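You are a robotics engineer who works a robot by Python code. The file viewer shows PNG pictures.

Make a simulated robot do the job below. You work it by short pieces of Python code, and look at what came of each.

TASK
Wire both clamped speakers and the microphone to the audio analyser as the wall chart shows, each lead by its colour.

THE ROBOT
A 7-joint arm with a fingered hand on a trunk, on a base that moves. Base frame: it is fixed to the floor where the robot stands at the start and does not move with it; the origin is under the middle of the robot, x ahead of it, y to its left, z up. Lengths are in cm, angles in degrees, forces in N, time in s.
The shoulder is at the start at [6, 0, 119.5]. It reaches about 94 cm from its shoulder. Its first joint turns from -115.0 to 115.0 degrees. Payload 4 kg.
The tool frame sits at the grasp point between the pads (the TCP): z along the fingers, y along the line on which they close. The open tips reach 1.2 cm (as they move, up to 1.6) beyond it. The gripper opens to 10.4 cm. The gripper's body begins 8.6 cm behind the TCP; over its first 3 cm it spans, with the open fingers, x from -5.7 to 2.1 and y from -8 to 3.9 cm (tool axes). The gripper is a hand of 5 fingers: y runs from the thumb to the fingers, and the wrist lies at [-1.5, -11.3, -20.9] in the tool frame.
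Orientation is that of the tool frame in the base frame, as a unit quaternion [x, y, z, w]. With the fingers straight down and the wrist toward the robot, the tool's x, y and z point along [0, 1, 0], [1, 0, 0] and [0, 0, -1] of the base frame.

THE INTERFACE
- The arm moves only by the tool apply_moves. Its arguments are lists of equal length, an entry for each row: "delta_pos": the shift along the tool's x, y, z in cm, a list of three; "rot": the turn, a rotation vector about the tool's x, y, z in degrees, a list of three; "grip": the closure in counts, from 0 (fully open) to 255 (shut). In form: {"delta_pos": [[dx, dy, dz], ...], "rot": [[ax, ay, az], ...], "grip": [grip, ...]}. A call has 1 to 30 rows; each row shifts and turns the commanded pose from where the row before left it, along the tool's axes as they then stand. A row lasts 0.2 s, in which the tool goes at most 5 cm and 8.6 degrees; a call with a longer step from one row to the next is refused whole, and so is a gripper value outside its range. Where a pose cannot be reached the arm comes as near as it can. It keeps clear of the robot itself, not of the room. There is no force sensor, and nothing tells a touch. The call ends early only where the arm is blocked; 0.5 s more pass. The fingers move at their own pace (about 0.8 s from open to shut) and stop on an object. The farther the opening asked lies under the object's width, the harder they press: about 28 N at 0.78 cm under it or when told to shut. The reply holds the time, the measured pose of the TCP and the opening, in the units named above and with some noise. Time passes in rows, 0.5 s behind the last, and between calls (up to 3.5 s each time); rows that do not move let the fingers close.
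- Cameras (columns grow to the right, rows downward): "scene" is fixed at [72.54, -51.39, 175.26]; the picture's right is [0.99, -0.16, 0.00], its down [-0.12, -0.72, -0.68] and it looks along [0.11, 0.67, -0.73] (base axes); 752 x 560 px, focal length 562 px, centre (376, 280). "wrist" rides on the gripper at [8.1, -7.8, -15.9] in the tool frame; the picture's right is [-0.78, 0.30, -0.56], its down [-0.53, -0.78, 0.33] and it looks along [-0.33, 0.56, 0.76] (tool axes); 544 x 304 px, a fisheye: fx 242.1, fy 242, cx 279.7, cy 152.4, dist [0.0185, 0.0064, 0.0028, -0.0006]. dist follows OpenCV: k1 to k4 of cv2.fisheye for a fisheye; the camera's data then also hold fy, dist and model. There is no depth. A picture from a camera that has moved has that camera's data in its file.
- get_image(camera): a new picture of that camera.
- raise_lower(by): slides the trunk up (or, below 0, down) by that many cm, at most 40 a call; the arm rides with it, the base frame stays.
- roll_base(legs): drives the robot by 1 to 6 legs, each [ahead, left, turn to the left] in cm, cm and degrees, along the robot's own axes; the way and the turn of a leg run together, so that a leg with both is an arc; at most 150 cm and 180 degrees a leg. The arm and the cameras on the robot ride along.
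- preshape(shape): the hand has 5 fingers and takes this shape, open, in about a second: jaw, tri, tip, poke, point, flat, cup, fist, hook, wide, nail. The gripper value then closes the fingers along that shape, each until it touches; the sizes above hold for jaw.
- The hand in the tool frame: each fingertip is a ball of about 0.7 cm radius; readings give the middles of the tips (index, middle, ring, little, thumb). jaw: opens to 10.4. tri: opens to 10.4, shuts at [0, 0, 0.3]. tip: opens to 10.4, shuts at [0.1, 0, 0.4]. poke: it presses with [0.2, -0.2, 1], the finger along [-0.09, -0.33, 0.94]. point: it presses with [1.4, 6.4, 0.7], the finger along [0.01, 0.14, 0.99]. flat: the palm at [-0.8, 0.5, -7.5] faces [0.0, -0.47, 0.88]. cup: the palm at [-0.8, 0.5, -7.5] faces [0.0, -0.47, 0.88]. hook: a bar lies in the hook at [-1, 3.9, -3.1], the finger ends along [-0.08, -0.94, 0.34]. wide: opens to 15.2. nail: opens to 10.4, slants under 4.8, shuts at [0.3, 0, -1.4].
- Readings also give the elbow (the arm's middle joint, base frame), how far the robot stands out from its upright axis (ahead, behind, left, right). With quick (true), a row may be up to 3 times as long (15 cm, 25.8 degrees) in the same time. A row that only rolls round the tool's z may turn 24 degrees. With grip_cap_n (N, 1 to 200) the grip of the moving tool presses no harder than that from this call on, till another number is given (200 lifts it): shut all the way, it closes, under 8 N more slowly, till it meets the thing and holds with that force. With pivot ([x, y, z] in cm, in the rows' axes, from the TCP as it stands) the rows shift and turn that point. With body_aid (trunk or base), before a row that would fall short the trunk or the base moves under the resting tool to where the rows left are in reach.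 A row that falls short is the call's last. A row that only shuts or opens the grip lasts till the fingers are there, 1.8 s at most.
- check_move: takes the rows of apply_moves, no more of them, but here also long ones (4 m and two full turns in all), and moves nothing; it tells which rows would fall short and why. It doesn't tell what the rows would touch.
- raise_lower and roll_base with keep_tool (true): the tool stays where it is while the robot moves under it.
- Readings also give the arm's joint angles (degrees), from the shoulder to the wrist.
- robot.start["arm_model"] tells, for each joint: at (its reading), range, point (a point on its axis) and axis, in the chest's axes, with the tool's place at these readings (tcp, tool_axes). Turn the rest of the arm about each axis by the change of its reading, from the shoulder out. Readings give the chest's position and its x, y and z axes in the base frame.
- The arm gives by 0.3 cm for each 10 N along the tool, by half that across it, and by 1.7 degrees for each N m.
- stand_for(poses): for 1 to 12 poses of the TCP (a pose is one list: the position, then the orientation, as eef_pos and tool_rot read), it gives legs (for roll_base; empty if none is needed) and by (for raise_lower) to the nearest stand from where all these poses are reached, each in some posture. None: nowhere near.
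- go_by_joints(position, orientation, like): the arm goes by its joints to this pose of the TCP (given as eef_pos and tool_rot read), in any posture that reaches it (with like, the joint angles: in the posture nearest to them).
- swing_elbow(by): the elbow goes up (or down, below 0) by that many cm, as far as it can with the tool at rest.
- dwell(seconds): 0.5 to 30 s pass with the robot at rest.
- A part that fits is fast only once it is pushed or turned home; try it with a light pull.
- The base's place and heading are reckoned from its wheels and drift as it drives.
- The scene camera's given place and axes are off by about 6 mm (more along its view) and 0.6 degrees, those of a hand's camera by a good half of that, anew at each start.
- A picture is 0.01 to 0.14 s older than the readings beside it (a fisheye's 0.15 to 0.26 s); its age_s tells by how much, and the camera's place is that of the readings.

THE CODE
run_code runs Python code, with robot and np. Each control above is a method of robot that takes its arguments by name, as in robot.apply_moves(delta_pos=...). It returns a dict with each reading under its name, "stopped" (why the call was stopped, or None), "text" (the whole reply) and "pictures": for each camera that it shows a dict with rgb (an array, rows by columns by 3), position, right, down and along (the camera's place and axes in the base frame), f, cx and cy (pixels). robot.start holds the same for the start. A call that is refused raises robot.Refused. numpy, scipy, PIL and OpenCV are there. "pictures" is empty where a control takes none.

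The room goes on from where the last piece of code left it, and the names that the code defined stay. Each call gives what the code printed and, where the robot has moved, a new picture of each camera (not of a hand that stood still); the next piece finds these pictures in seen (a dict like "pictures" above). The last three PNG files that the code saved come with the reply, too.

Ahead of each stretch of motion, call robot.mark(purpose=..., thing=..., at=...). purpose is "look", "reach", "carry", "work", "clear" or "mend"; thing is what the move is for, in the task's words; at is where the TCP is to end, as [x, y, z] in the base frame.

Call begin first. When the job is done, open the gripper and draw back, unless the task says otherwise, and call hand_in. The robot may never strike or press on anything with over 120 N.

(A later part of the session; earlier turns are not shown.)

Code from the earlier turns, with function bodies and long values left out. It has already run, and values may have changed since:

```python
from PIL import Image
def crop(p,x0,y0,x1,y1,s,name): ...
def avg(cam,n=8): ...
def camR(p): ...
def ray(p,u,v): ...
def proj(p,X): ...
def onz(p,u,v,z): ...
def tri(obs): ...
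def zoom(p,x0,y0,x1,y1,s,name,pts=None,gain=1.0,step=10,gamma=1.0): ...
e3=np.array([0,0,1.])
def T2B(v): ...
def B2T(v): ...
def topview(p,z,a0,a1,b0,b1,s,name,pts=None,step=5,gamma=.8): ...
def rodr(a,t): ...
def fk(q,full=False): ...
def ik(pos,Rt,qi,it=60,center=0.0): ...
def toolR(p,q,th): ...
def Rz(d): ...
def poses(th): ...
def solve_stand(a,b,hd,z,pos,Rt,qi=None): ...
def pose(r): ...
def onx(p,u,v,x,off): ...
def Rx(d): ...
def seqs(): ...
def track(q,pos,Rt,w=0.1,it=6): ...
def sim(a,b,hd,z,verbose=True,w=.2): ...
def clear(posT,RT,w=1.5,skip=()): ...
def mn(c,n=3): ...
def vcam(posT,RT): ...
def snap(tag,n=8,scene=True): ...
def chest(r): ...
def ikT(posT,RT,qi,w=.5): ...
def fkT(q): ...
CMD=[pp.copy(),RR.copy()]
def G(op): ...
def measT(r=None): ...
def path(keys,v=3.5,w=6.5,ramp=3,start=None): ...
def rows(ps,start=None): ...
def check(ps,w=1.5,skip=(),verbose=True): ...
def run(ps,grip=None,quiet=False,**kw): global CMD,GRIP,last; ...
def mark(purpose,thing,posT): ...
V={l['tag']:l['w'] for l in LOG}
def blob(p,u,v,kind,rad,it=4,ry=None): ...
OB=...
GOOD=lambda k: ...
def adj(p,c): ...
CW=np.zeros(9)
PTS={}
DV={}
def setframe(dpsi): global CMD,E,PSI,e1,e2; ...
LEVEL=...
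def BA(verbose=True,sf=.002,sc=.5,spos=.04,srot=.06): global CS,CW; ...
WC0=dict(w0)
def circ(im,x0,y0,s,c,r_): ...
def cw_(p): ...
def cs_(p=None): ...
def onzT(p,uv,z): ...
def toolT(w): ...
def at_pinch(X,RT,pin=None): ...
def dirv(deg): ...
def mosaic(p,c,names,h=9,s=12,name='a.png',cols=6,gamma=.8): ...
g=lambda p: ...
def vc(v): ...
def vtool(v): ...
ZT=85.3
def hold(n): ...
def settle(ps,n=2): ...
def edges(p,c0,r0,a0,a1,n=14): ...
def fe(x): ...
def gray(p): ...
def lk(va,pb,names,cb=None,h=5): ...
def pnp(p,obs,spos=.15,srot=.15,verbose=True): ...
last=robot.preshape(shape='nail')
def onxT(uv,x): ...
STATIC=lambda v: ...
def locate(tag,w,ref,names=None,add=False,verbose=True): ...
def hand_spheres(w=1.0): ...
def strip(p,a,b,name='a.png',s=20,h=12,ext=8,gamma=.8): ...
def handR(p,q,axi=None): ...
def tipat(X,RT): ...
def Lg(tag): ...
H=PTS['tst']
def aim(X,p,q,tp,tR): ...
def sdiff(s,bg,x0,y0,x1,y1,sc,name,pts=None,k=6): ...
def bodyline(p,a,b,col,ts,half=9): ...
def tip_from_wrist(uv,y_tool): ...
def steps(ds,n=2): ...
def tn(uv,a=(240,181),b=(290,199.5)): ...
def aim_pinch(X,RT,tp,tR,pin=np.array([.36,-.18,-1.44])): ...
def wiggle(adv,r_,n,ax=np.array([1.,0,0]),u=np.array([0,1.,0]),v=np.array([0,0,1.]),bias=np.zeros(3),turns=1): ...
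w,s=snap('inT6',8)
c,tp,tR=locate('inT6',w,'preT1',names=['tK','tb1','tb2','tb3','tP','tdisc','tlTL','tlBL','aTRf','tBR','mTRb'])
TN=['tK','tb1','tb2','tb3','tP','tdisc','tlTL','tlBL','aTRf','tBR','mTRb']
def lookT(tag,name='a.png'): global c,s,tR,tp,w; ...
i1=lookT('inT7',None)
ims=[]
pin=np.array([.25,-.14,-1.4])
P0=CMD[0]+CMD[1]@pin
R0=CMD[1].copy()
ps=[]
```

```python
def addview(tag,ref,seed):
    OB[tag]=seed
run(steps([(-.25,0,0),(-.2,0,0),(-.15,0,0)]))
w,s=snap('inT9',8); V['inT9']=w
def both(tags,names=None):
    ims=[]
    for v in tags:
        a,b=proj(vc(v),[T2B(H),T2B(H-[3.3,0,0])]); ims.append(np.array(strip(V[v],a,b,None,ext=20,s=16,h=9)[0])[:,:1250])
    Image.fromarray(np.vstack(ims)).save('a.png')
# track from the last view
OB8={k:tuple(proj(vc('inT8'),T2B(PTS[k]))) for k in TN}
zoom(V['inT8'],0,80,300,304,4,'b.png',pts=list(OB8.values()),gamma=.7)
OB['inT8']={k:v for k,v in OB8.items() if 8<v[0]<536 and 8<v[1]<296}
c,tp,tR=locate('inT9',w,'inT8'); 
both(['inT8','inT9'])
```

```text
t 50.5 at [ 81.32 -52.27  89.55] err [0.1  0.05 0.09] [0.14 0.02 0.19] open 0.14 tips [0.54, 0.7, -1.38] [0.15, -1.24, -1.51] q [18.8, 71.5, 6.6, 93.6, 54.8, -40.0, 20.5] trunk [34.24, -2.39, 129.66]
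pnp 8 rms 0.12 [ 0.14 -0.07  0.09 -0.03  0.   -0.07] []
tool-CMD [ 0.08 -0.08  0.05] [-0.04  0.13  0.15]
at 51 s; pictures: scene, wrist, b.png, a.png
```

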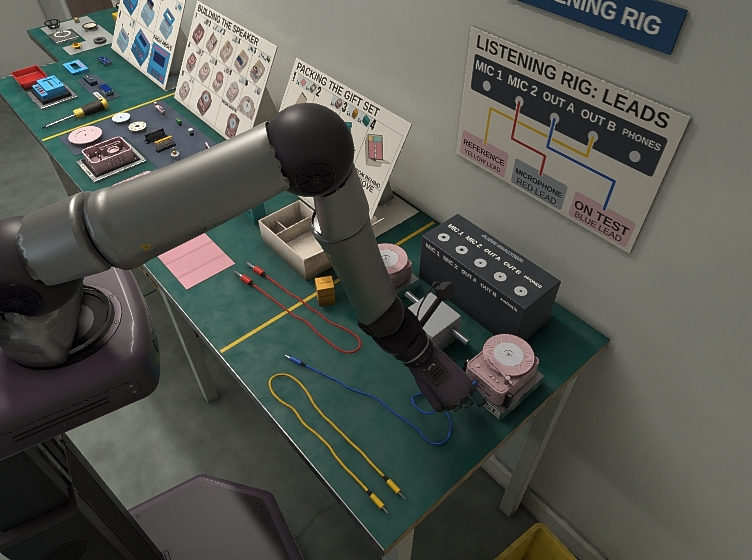

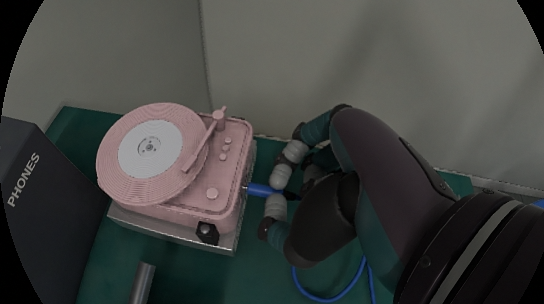

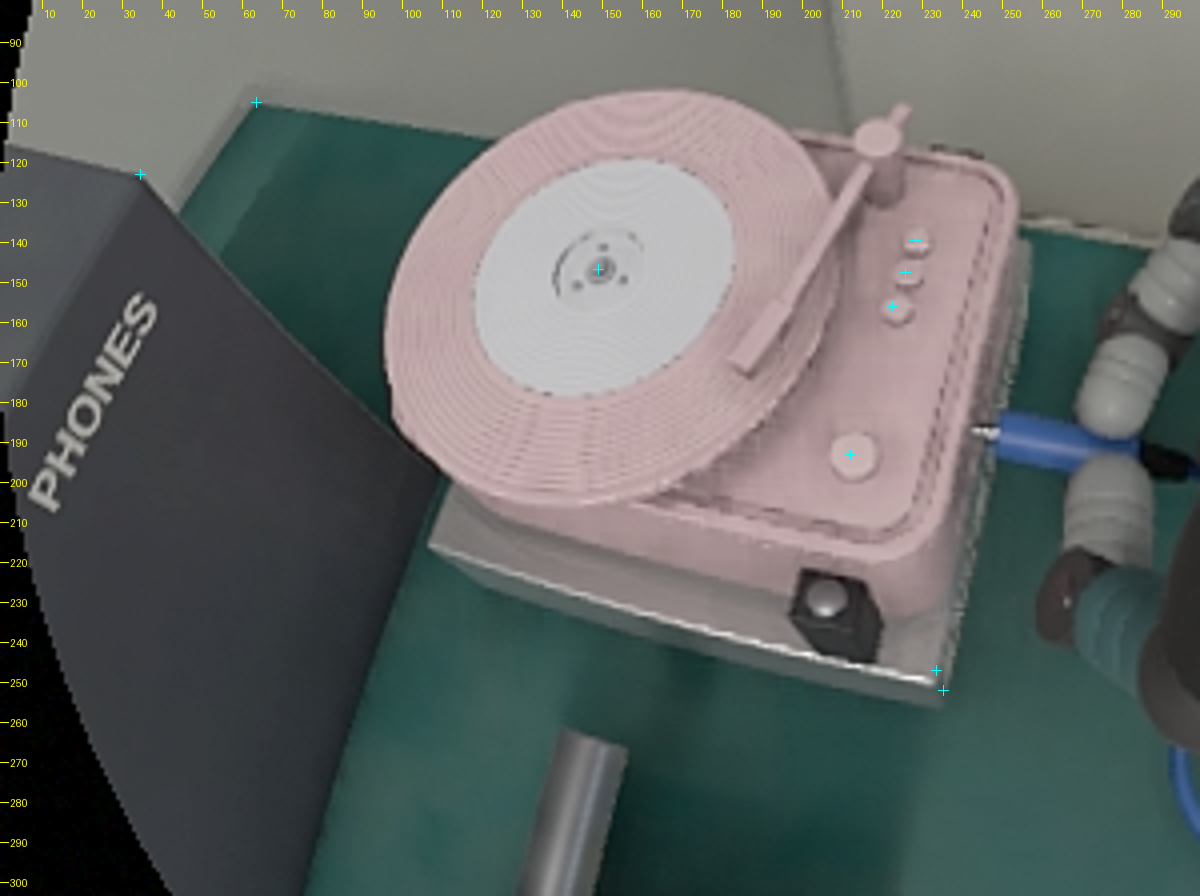

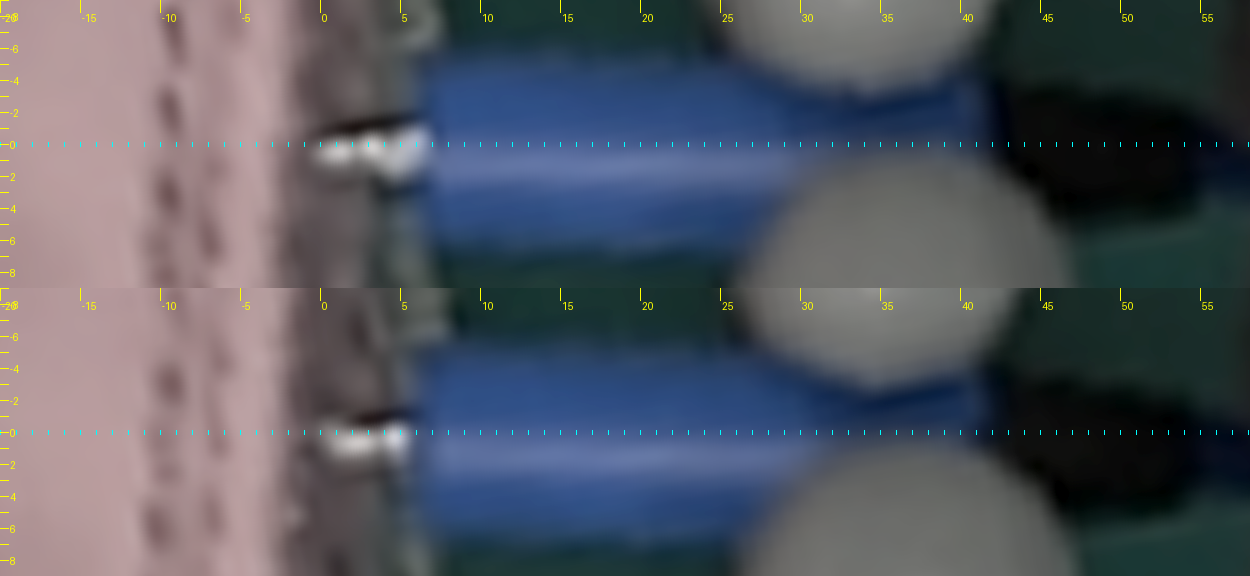

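```python
ps=steps([(.15,0,0),(.2,0,0),(.2,0,-.02),(.2,0,-.02)],0); 
e_=ps[-1]; ps+=[(e_[0]+np.array([.04*i,.07*np.cos(i*np.pi/2),.1*np.sin(i*np.pi/2)]),e_[1]) for i in range(1,5)]+[(e_[0]+[.2,0,0],e_[1])]*2
run(ps,grip_cap_n=18)
w,s=snap('inT10',8)
c,tp,tR=locate('inT10',w,'inT8'); 
both(['inT8','inT9','inT10'])
```

```text
t 52.7 at [ 81.55 -52.3   89.41] err [-0.62  0.02 -0.01] [0.11 0.18 0.03] open 0.16 tips [0.44, 0.64, -1.31] [-0.02, -1.1, -1.53] q [18.5, 71.9, 6.4, 92.6, 55.9, -39.6, 19.4] trunk [34.0, -2.47, 129.67]
pnp 7 rms 0.09 [ 0.05 -0.02  0.07  0.04 -0.06 -0.05] []
tool-CMD [-0.7  -0.12 -0.02] [0.07 0.29 0.1 ]
at 53 s; pictures: scene, wrist, a.png
```

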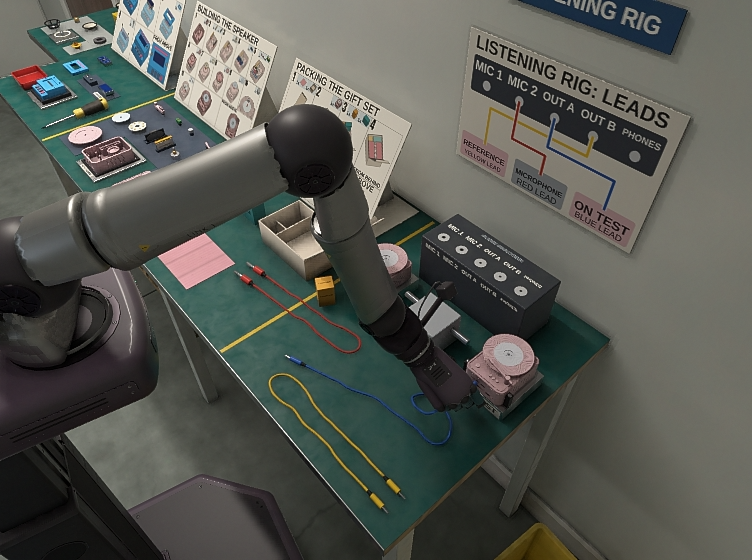

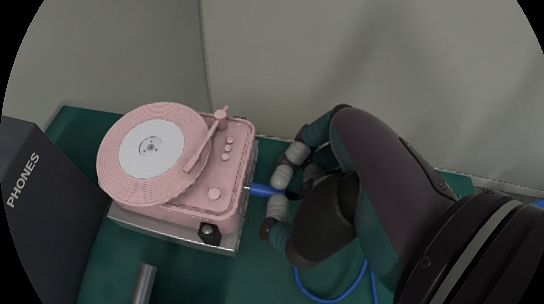

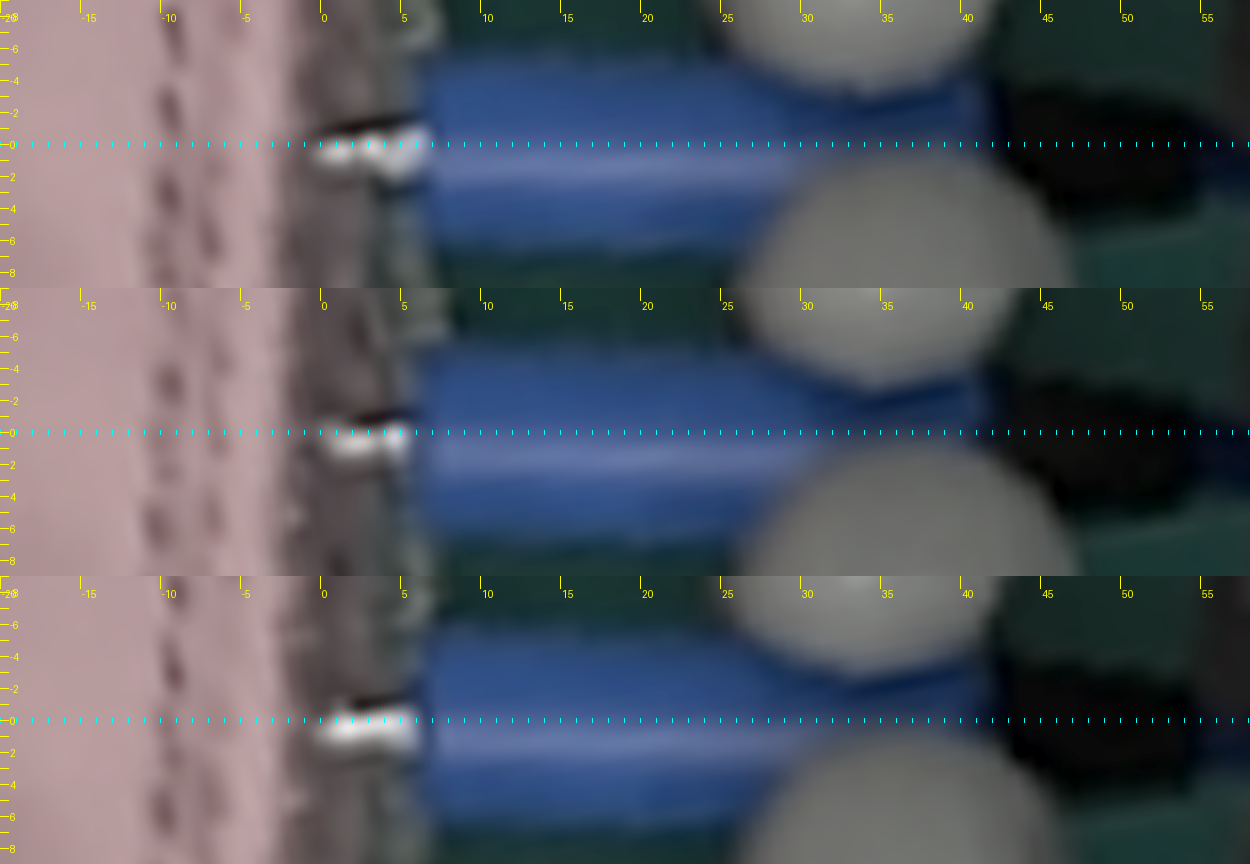

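```python
NP=np.array([.28,-.12,-1.45])
mark('clear','blue lead plug',CMD[0]+[-2.5,0,4])
p0=CMD[0]-[.65,0,0]
ps=[(CMD[0]-[.35,0,0],CMD[1]),(p0,CMD[1])]
run(ps+[(p0,CMD[1])]*2,[255,255,190,190],quiet=True,grip_cap_n=8)
print(last['opening'],last['fingertips'])
zoom(robot.get_image(camera='wrist')['pictures']['wrist'],220,140,320,240,8,'a.png',gamma=.7)
R2p=PTS['R2']; print(R2p,PTS['R1'])
k1=(CMD[0]+[-1.5,0,3.5],CMD[1]); k2=at_pinch((72,-40,98),toolR(dirv(30),e3,28),NP); k3=at_pinch((69,-14,97),toolR(dirv(80),e3,28),NP)
k4=at_pinch((R2p[0],R2p[1]-.6,ZT+4.2),toolR(dirv(94),e3,28),NP)
ps=settle(path([k1,k2,k3,k4],v=3.6,w=7),2); check(ps,2)
```

```text
2.69 [[0.21, 2.12, -1.38], [-0.85, -0.44, -4.67], [-2.55, -0.78, -5.61], [-3.66, -0.86, -6.25], [0.18, -2.09, -1.51]]
[71.87  1.46 85.99] [68.23  0.98 86.01]
24 rows [('gift', 1.0), ('tst', 1.7), ('lid', 2.9), ('table', 3.5)] every row is in reach
fingertips at the last pose, as now bent (base frame): [[61.7, 41.0, 89.4], [61.2, 37.5, 91.8], [62.1, 35.8, 91.9], [62.8, 34.7, 91.8], [58.4, 38.4, 89.5]]
at 54 s; pictures: scene, wrist, a.png
```

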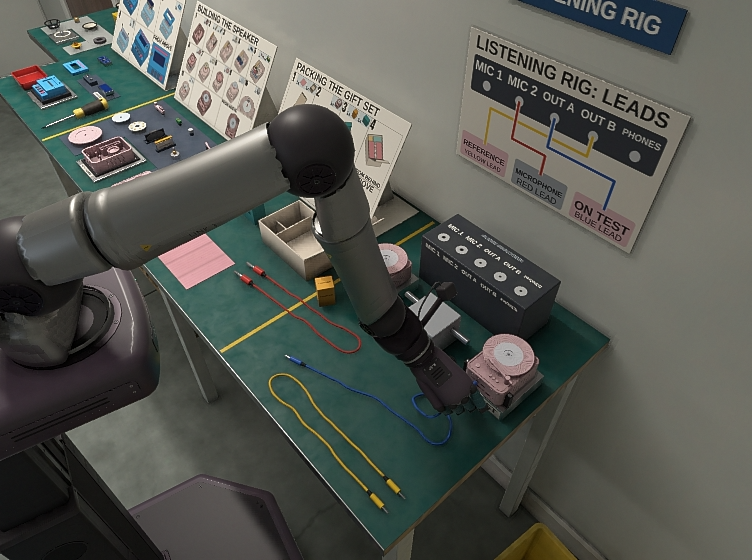

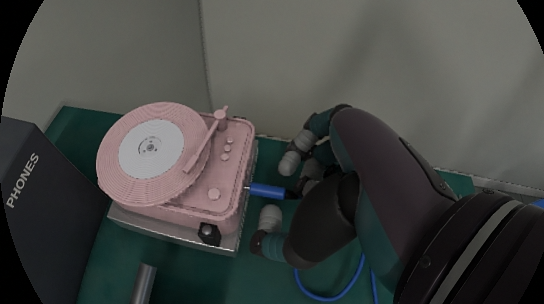

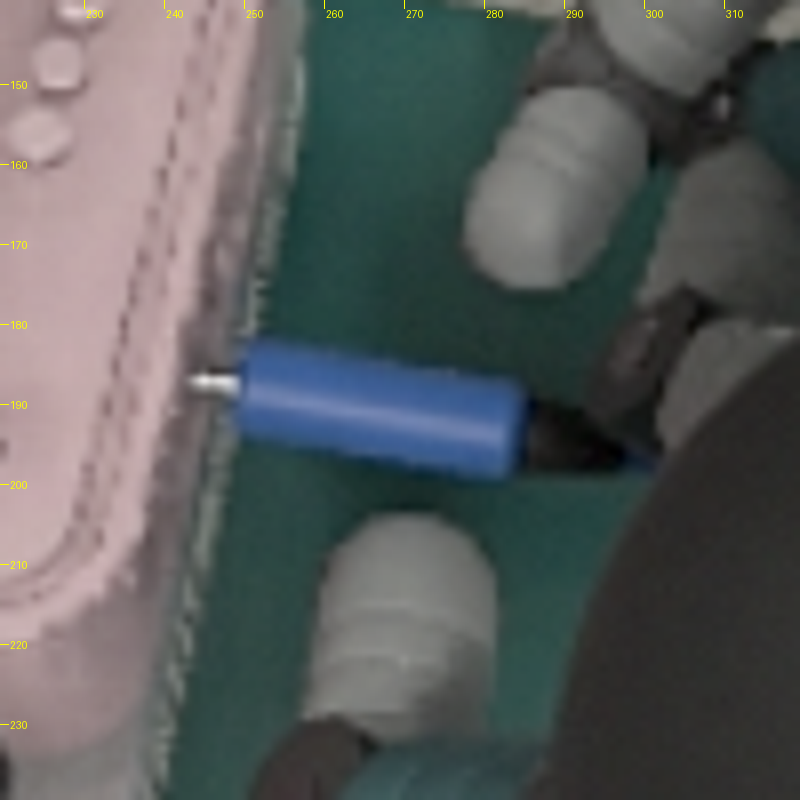

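```python
mark('reach','red lead plug',k4[0])
run(ps,192)
w,s=snap('hovR2',8)
c,tp,tR=locate('hovR2',w,'hovB2')
mosaic(w,c,list(PTS),name='m.png',cols=7)
zoom(w,190,150,330,270,9,'a.png',gamma=.8)
zoom(s,400,350,520,460,9,'b.png',gamma=.8)
```

```text
t 59.9 at [71.84  1.25 88.09] err [-0.12 -0.05  0.  ] [ 0.07  0.33 -0.37] open 2.62 tips [0.13, 1.98, -1.44] [0.18, -2.09, -1.51] q [-7.2, 76.2, 23.5, 114.0, -6.9, -45.4, 6.9] trunk [34.25, -2.28, 129.35]
pnp 1 rms 0.12 [-0.09 -0.08  0.16  0.03 -0.14 -0.05] []
tool-CMD [-0.06  0.21 -0.14] [-0.11  0.24 -0.22]
at 60 s; pictures: scene, wrist, m.png, a.png, b.png
```

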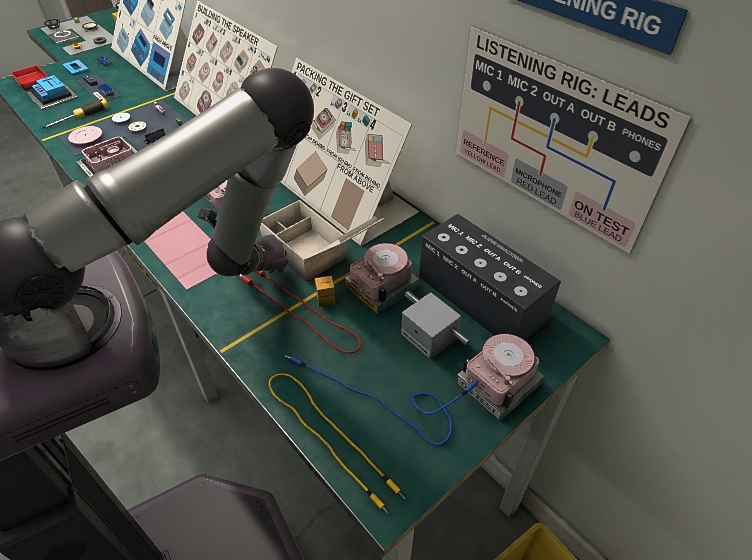

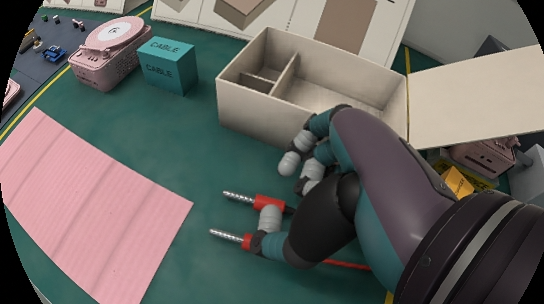

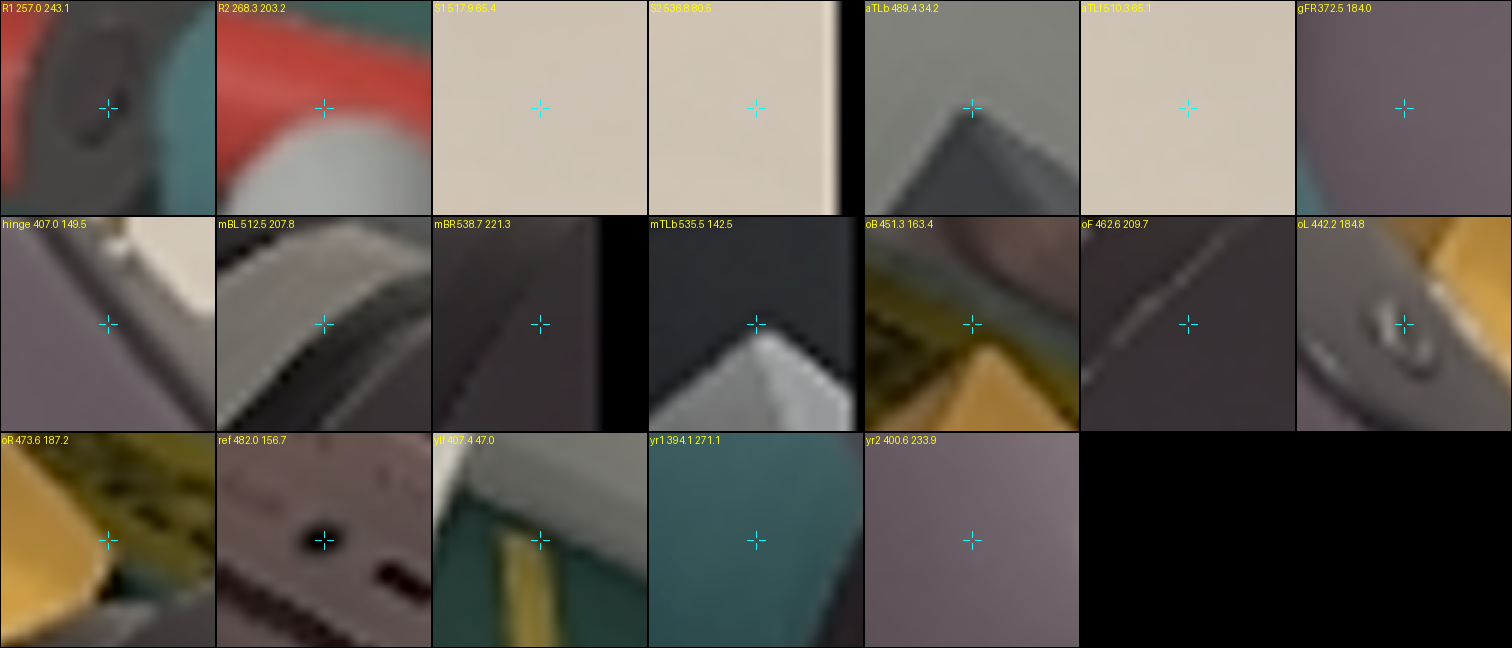

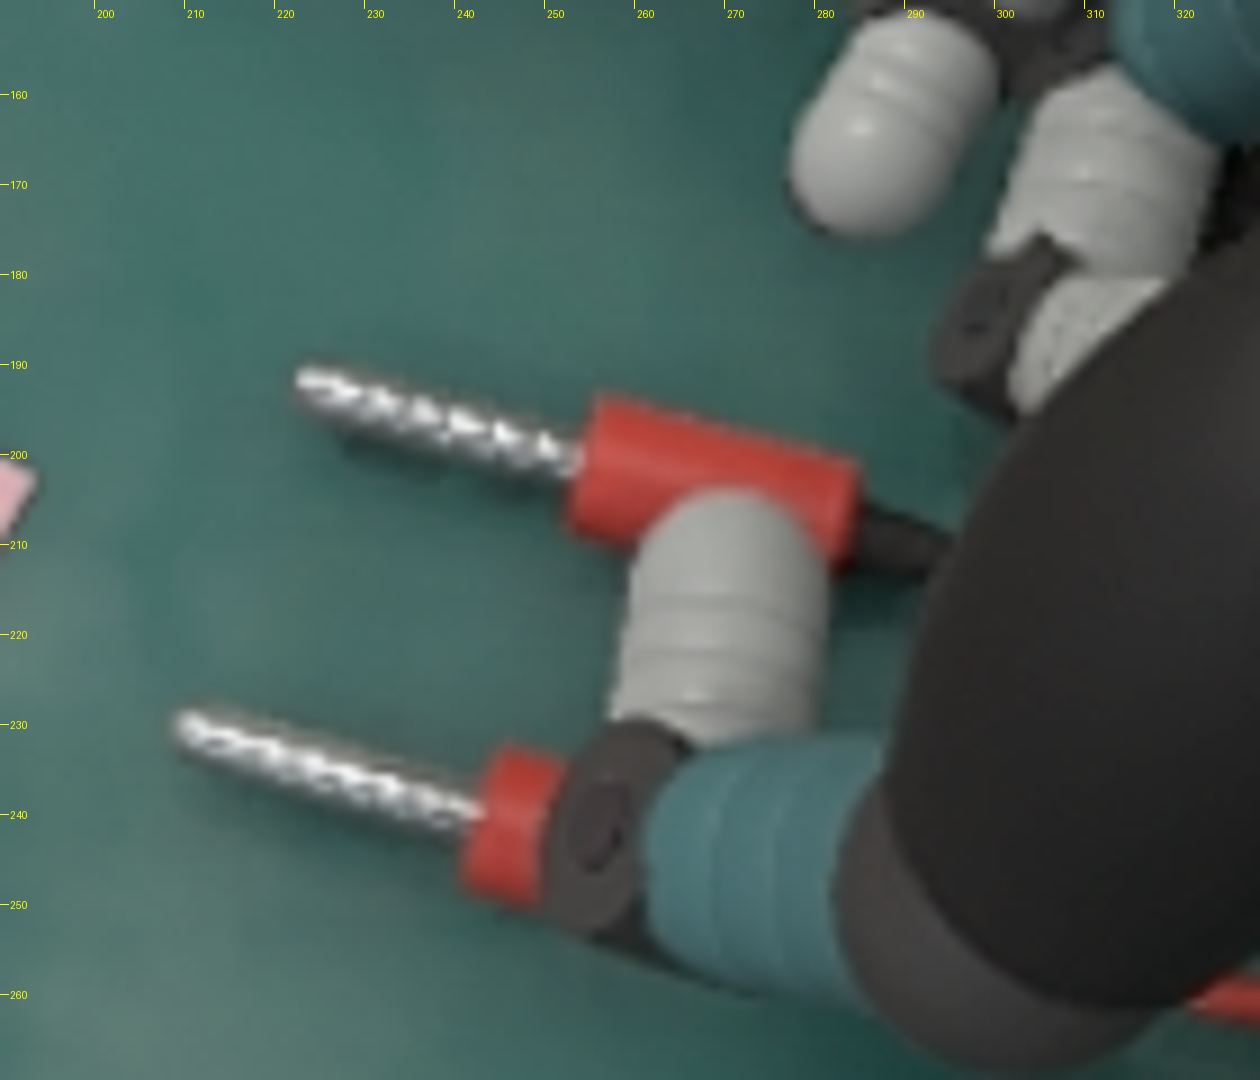

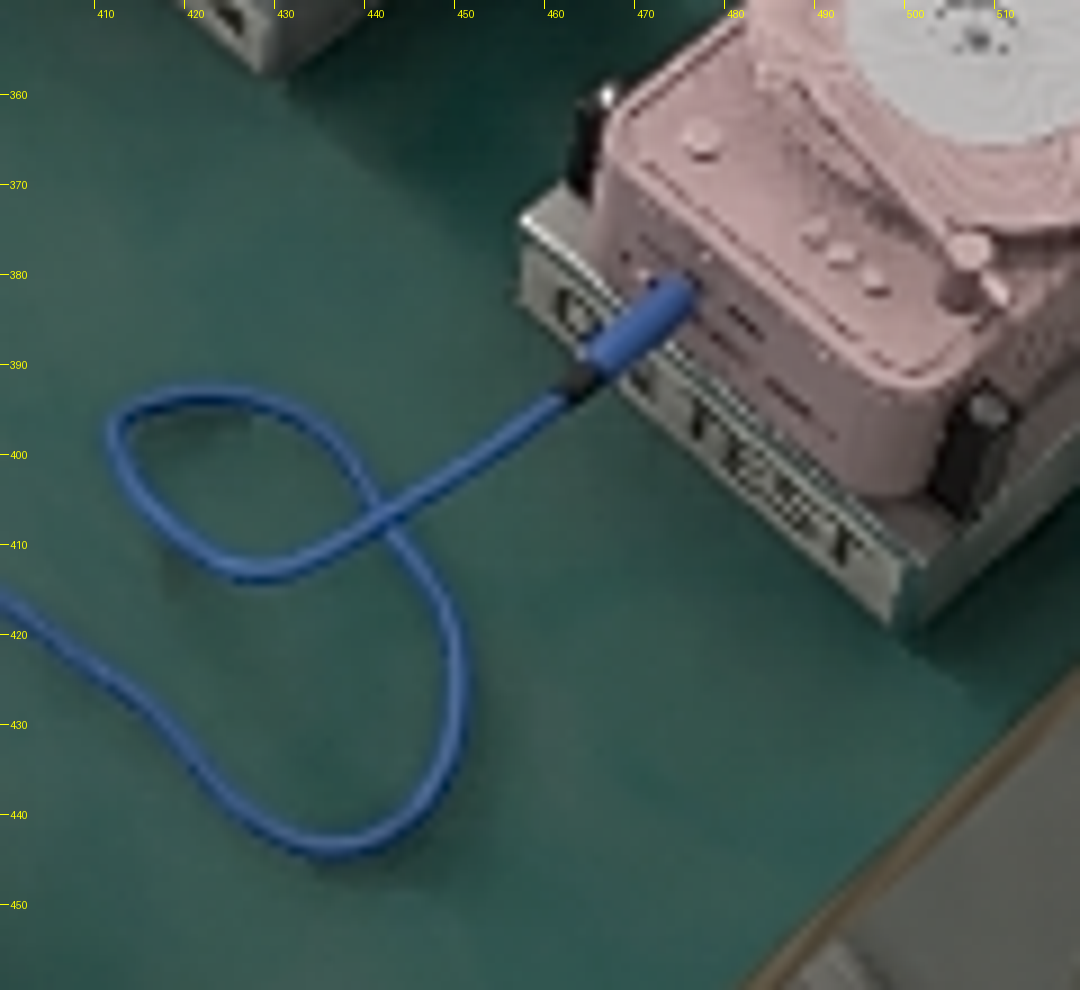

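```python
ZT=np.mean([PTS[k][2] for k in LEVEL[0][0]]); print(ZT,PTS['B2'])
OB['hovR2']={'ref':blob(w,481.8,156.6,'dark',3),'aTLb':(489.3,33.8),'mTLb':(536.1,142.9),'oB':(452.6,164.8),'oR':(474,188),'ylf':(405.9,46.5),'R2':(268.8,204.2)}
DV['hovR2']=pnp(w,OB['hovR2']); c=vc('hovR2'); tp,tR=vtool('hovR2'); print(tp-CMD[0])
i1,f1=strip(w,(222.4,191.3),(283.3,207.8),'a.png',s=16,ext=14)
X=np.array([onzT(c,q,ZT+.69) for q in[(222.4,191.3),(254.2,200.8),(283.3,207.8),(295.5,211.3)]]); print(X,np.linalg.norm(np.diff(X,axis=0),axis=1),np.degrees(np.arctan2(*(X[0]-X[2])[[1,0]])))
ft=np.array(last['fingertips'])[[0,4]]; mid=tp+tR@ft.mean(0); print(mid,tp+ft@tR.T, 15.5/242*np.linalg.norm(T2B(X[1])-c['position']))
```

```text
85.28182245452096 [ 67.21 -22.57  85.68]
pnp 7 rms 0.57 [-0.15 -0.2   0.23 -0.06 -0.02  0.09] [('mTLb', [-0.7, -0.5]), ('oB', [-1.0, -0.9]), ('ylf', [1.2, 0.3])]
[ 0.04  0.28 -0.15]
[[71.3   5.63 85.97]
 [71.67  2.73 85.97]
 [72.09  0.17 85.97]
 [72.21 -0.93 85.97]] [2.92 2.59 1.1 ] 98.31331241943516
[71.98  1.02 89.32] [[74.01  1.14 89.27]
 [69.95  0.9  89.37]] 1.3528250182563883
at 60 s; pictures: a.png
```

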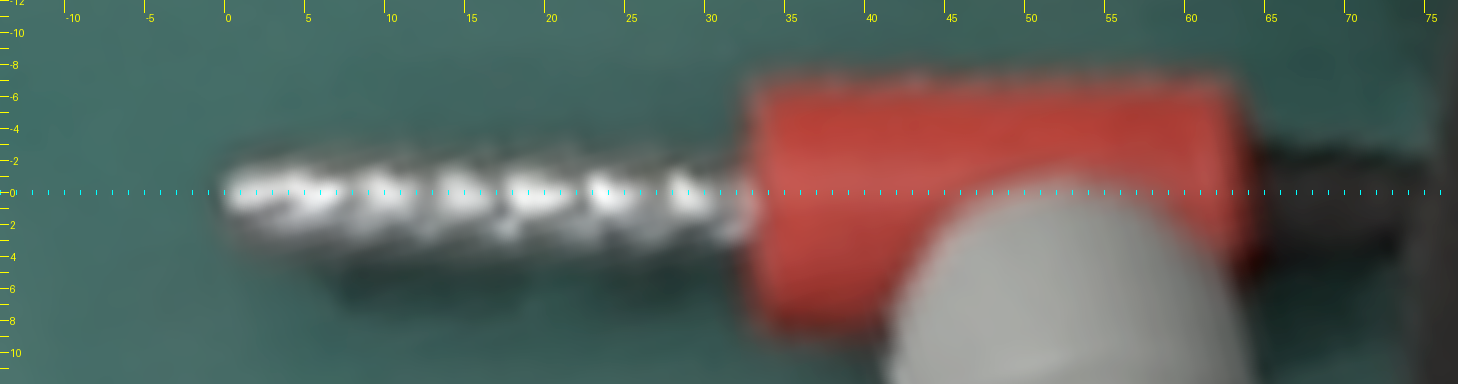

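```python
RT=toolR(dirv(97),e3,28); gp=np.array([71.8,1.33,ZT+.72])+RT[:,1]*.25
tg=aim_pinch(gp,RT,tp,tR,ft.mean(0)); print(mn(clear(*tg,1.9)))
run(settle(path([tg],v=1.0,ramp=2),1))
w,s=snap('dnR2',4); c,tp,tR=locate('dnR2',w,'hovR2',['ref','aTLb','mTLb','oB','ylf']); ft=np.array(last['fingertips'])[[0,4]]; print(tp+ft@tR.T)
a=zoom(w,200,150,320,250,6,None,gamma=.8)
run(hold(2),255,grip_cap_n=6)
w,s=snap('grR2',6); c,tp,tR=locate('grR2',w,'hovR2',['ref','aTLb','mTLb','oB','ylf']); ft=np.array(last['fingertips'])[[0,4]]; print(tp+ft@tR.T)
b=zoom(w,200,150,320,250,6,None,gamma=.8); Image.fromarray(np.hstack([a,b])).save('a.png')
```

```text
[('table', 0.2), ('gift', 1.0), ('lid', 2.3)]
t 61.6 at [72.05  1.59 85.24] err [ 0.05 -0.05  0.47] [-0.01  1.04  0.07] open 2.56 tips [0.13, 1.98, -1.44] [0.41, -2.0, -1.48] q [-6.6, 80.5, 22.7, 109.0, -12.9, -42.4, 7.2] trunk [34.06, -2.36, 129.4]
pnp 3 rms 0.36 [ 0.08 -0.09  0.24  0.01  0.05  0.06] [('ylf', [0.8, 0.1])]
tool-CMD [ 0.28 -0.09  0.4 ] [-0.18  0.83  0.11]
[[74.32  1.25 86.48]
 [70.35  0.96 86.69]]
t 63.6 at [72.03  1.58 85.17] err [ 0.03 -0.07  0.4 ] [-0.01  0.35  0.05] open 0.71 tips [0.47, 1.12, -1.24] [0.5, -1.35, -1.61] q [-6.7, 81.0, 22.7, 108.9, -12.9, -43.3, 7.0] trunk [34.11, -2.39, 129.36]
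pnp 3 rms 0.31 [-0.   -0.09  0.2   0.05 -0.   -0.01] []
tool-CMD [0.33 0.07 0.3 ] [-0.06  0.38 -0.09]
[[73.46  1.69 86.39]
 [71.03  1.23 86.73]]
at 64 s; pictures: scene, wrist, a.png
```

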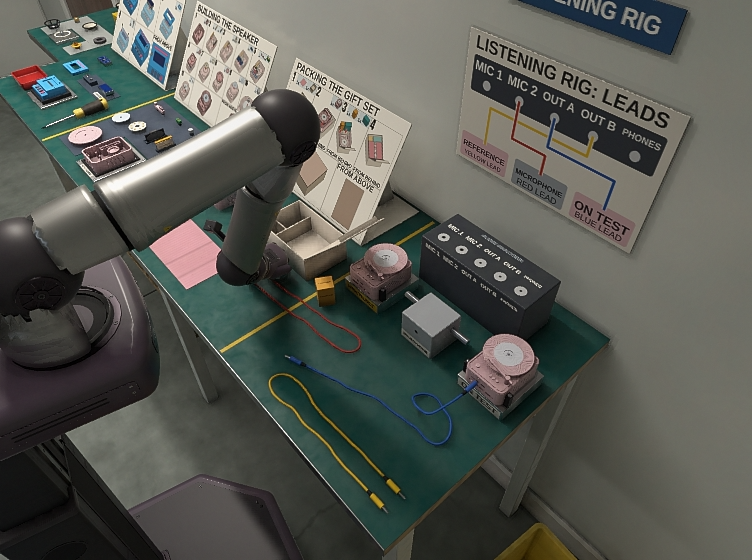

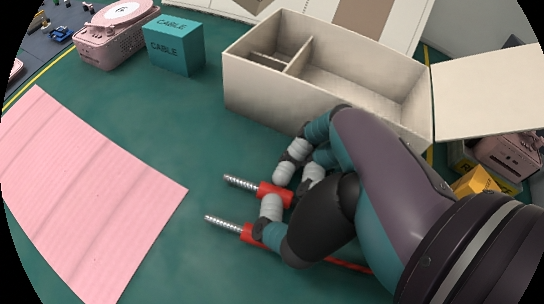

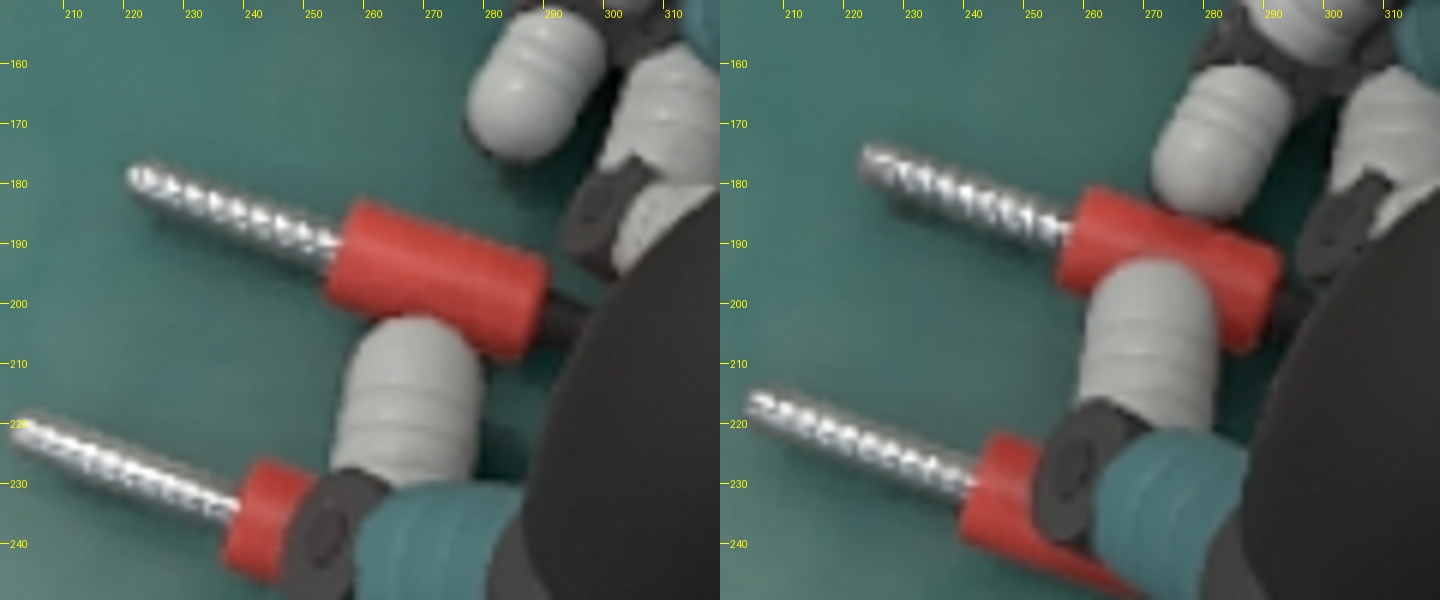

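```python
mark('carry','red lead plug',CMD[0]+e3*3.2)
run(settle([(CMD[0]+e3*h,CMD[1]) for h in(.5,1.2,2.1,3.2)],1))
w,s=snap('liftR2',6)
A_,B_=(223,175.3),(291,200.3)
i1,f1=strip(V['grR2'],A_,B_,None,s=16,ext=10); i2,f2=strip(w,A_,B_,None,s=16,ext=10)
Image.fromarray(np.vstack([i1,i2])).save('a.png')
```

```text
t 64.9 at [72.    1.55 87.89] err [-0.   -0.09 -0.08] [-0.06  0.22 -0.09] open 0.75 tips [0.3, 0.98, -1.27] [0.31, -1.36, -1.42] q [-6.3, 76.3, 23.5, 112.7, -11.3, -43.0, 6.9] trunk [34.16, -2.24, 129.48]
at 65 s; pictures: scene, wrist, a.png
```

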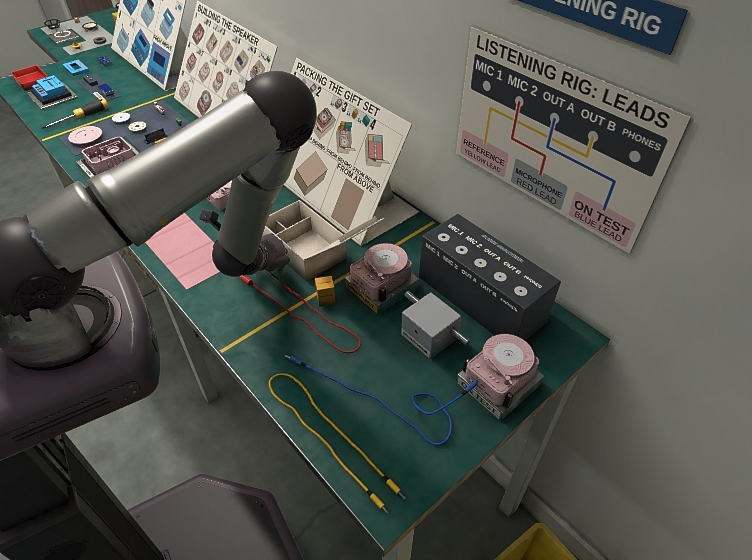

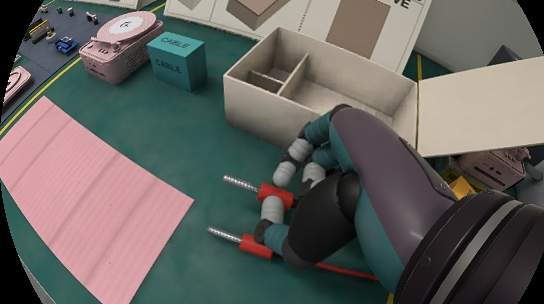

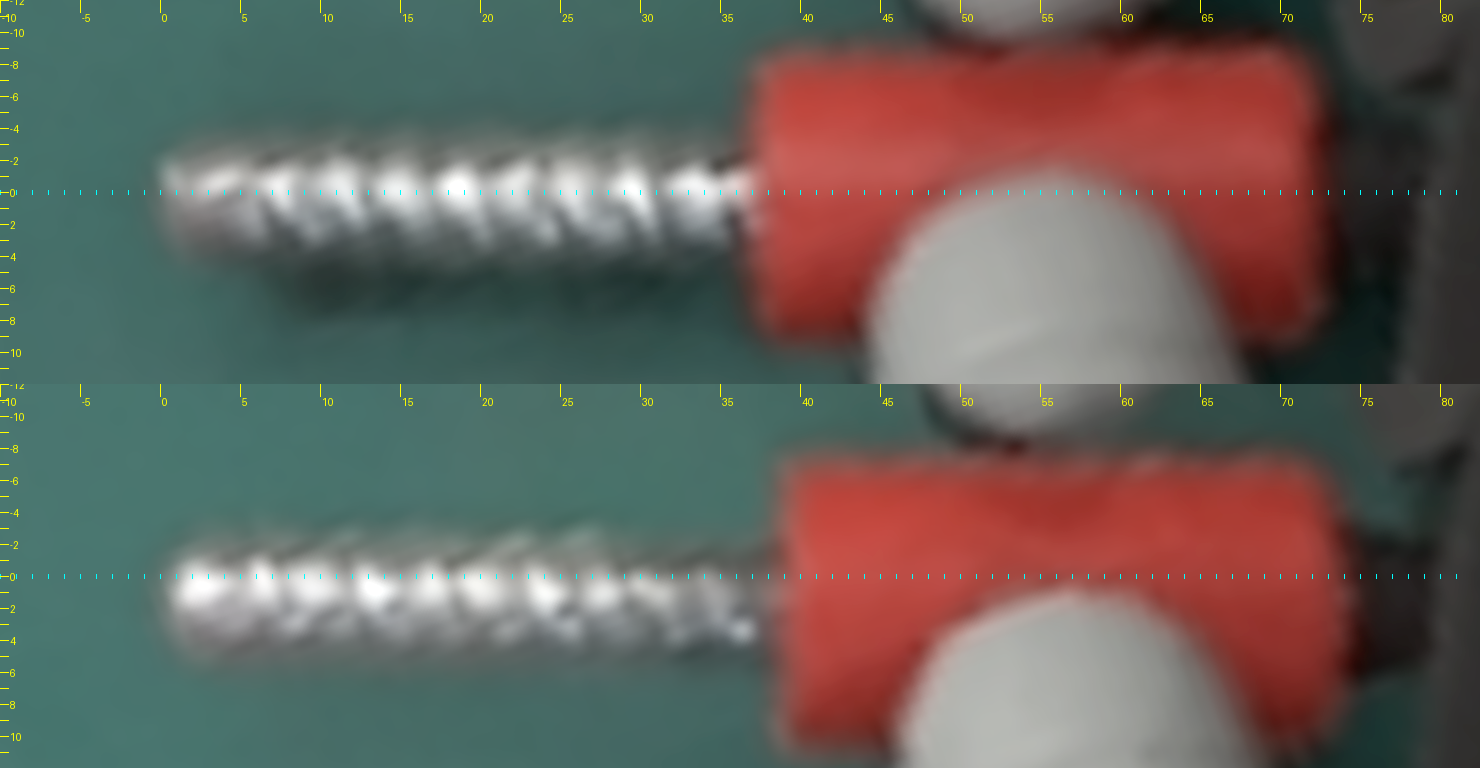

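```python
c=vc('grR2'); tp,tR=vtool('grR2')
X=np.array([onzT(c,f1(*q),ZT+.69) for q in[(0,.5),(37.2,.25),(72.3,-.1)]]); Xt=(X-tp)@tR; print(Xt,np.linalg.norm(np.diff(Xt,axis=0),axis=1))
cw=adj(WC0,CW); dist=np.linalg.norm(Xt-cw['position'],axis=1)
Xt2=np.array([ray(cw,*f2(*q))[0]+ray(cw,*f2(*q))[1]*(d_+.1) for q,d_ in zip([(.3,1.5),(38.7,1.6),(73.8,1.5)],dist)]); print(Xt2)
TIP=Xt2[0]; AXI=(Xt2[0]-Xt2[2])/np.linalg.norm(Xt2[0]-Xt2[2]); print(AXI); XR=Xt2
H=PTS['mic']; RI=handR((1,0,0),e3)
k1=tipat((69.5,-3,93),handR(dirv(85),e3)); k2=tipat((73,-23,93.5),handR(dirv(35),e3)); k3=tipat(H-[2.5,0,0],RI)
ps=settle(path([k1,k2,k3],v=2.6,w=6),2); check(ps,1.2)
mark('carry','red lead plug to microphone',k3[0])
run(ps)
w,s=snap('preM1',10)
c=cw_(w); tp,tR=toolT(w)
zoom(w,130,110,330,260,7,'a.png',gamma=.7,pts=proj(c,[T2B(H),T2B(tp+tR@TIP)]))
zoom(s,370,300,440,370,14,'b.png',gamma=.7,pts=proj(cs_(),[T2B(H),T2B(tp+tR@TIP)]))
```

```text
[[ 3.84 -0.27  1.03]
 [ 1.28 -0.28 -0.33]
 [-1.06 -0.32 -1.59]] [2.9  2.66]
[[ 3.78 -0.3   1.15]
 [ 1.12 -0.33 -0.26]
 [-1.23 -0.4  -1.52]]
[0.88 0.02 0.47]
23 rows [('gift', 1.6), ('lid', 2.9), ('table', 3.8), ('orange', 4.4)] every row is in reach
fingertips at the last pose, as now bent (base frame): [[85.1, 9.8, 90.6], [81.9, 9.2, 93.8], [80.3, 8.4, 93.6], [79.2, 7.8, 93.6], [83.8, 11.7, 90.7]]
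t 69.6 at [ 77.08 -36.97  89.4 ] err [-0.13 -0.05  0.05] [0.13 0.39 0.24] open 0.01 tips [0.47, 0.39, -1.4] [0.19, -0.69, -1.5] q [20.8, 73.9, 24.2, 110.9, 45.0, -62.3, 21.5] trunk [34.16, -2.43, 129.69]
at 70 s; pictures: scene, wrist, a.png, b.png
```

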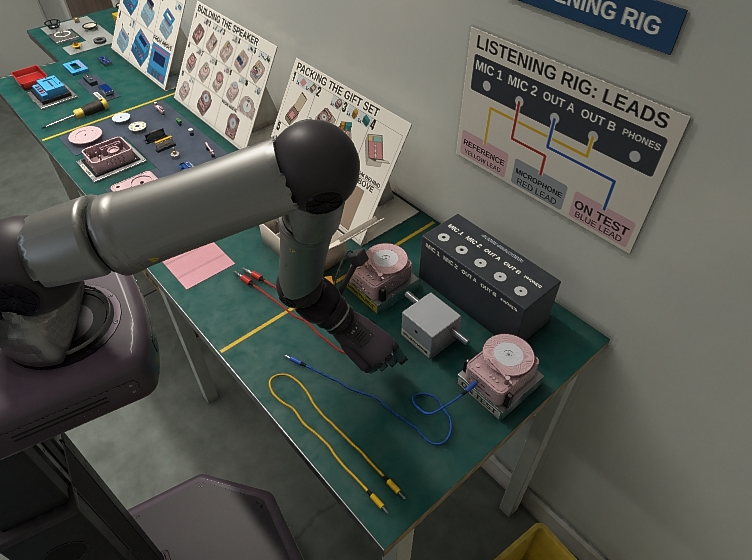

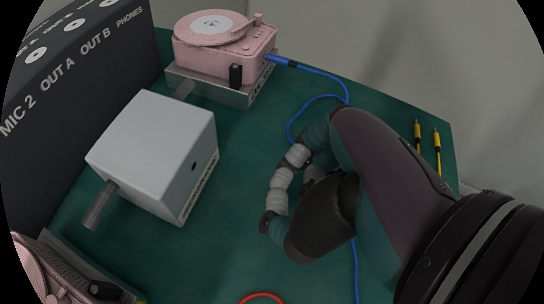

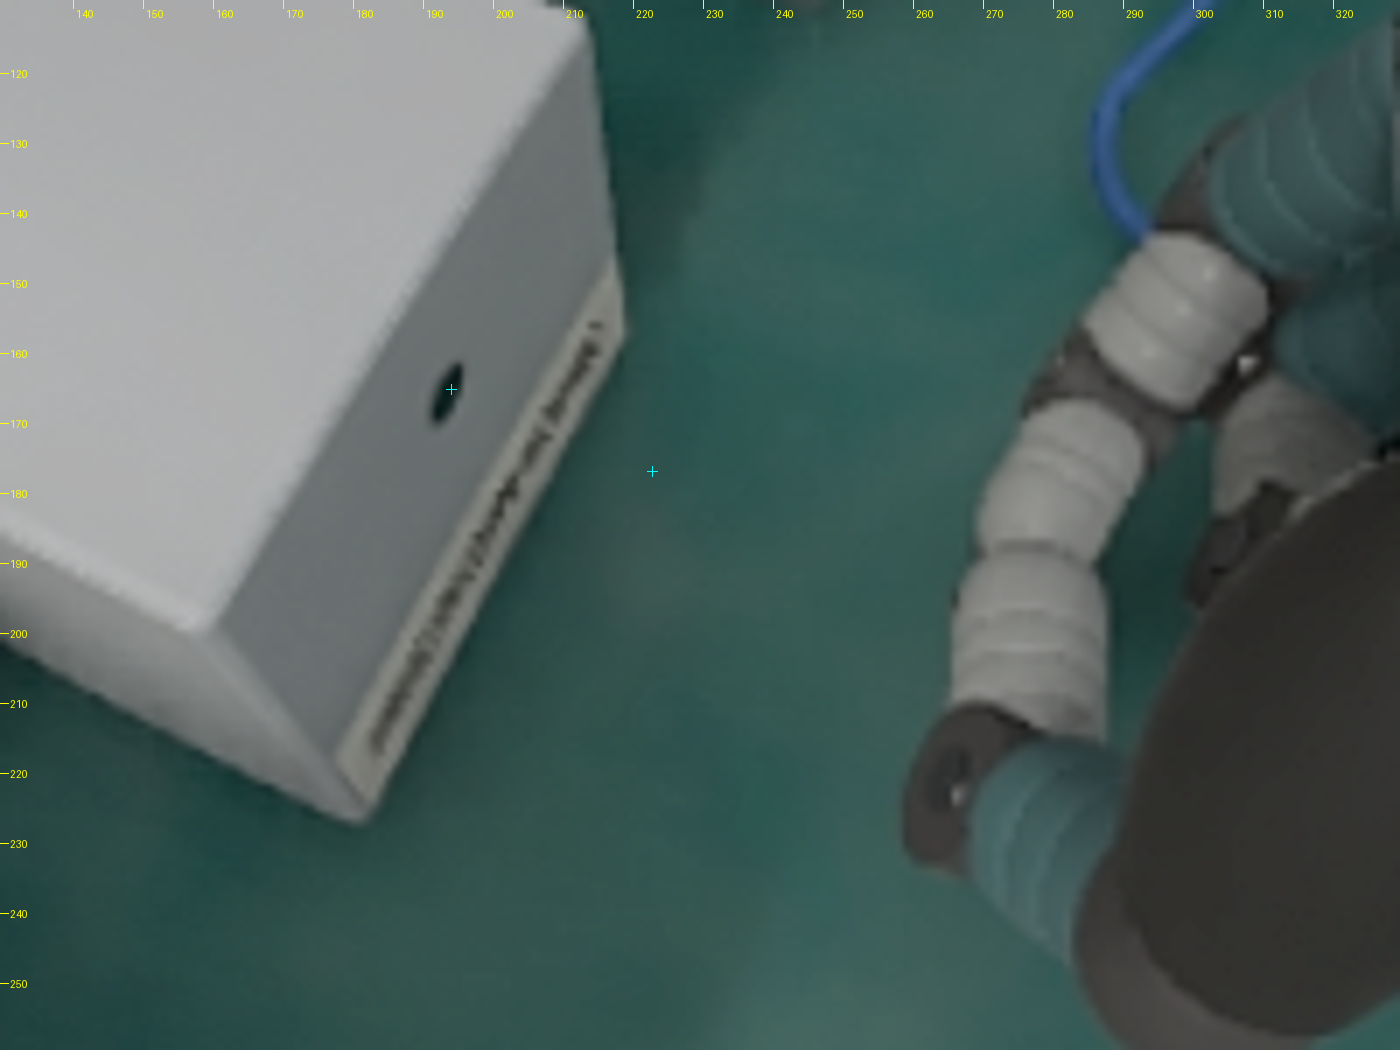

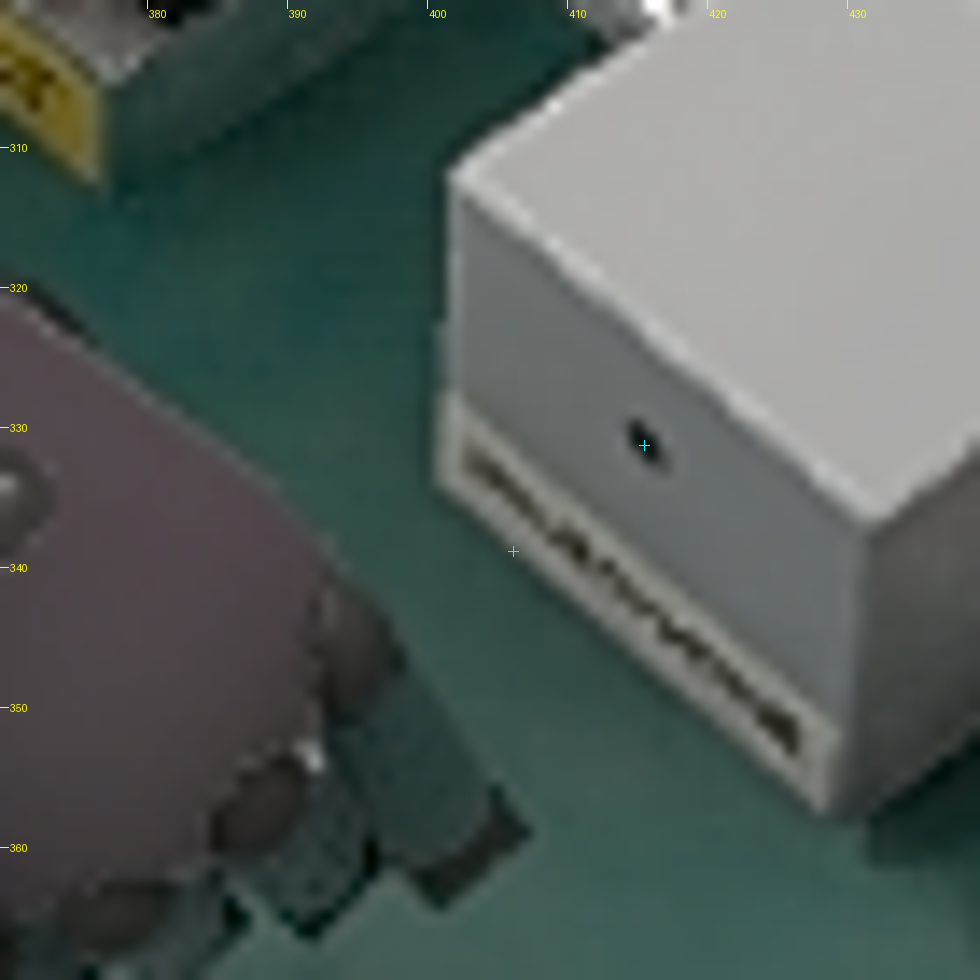

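```python
V['preM1']=w
zoom(s,220,250,310,320,13,'a.png',gamma=.8)
zoom(w,230,30,330,90,12,'b.png',gamma=.8)
topview(cs_(s),ZT+.5,52,100,-62,15,16,'c.png')
```

```text
at 70 s; pictures: a.png, b.png, c.png
```

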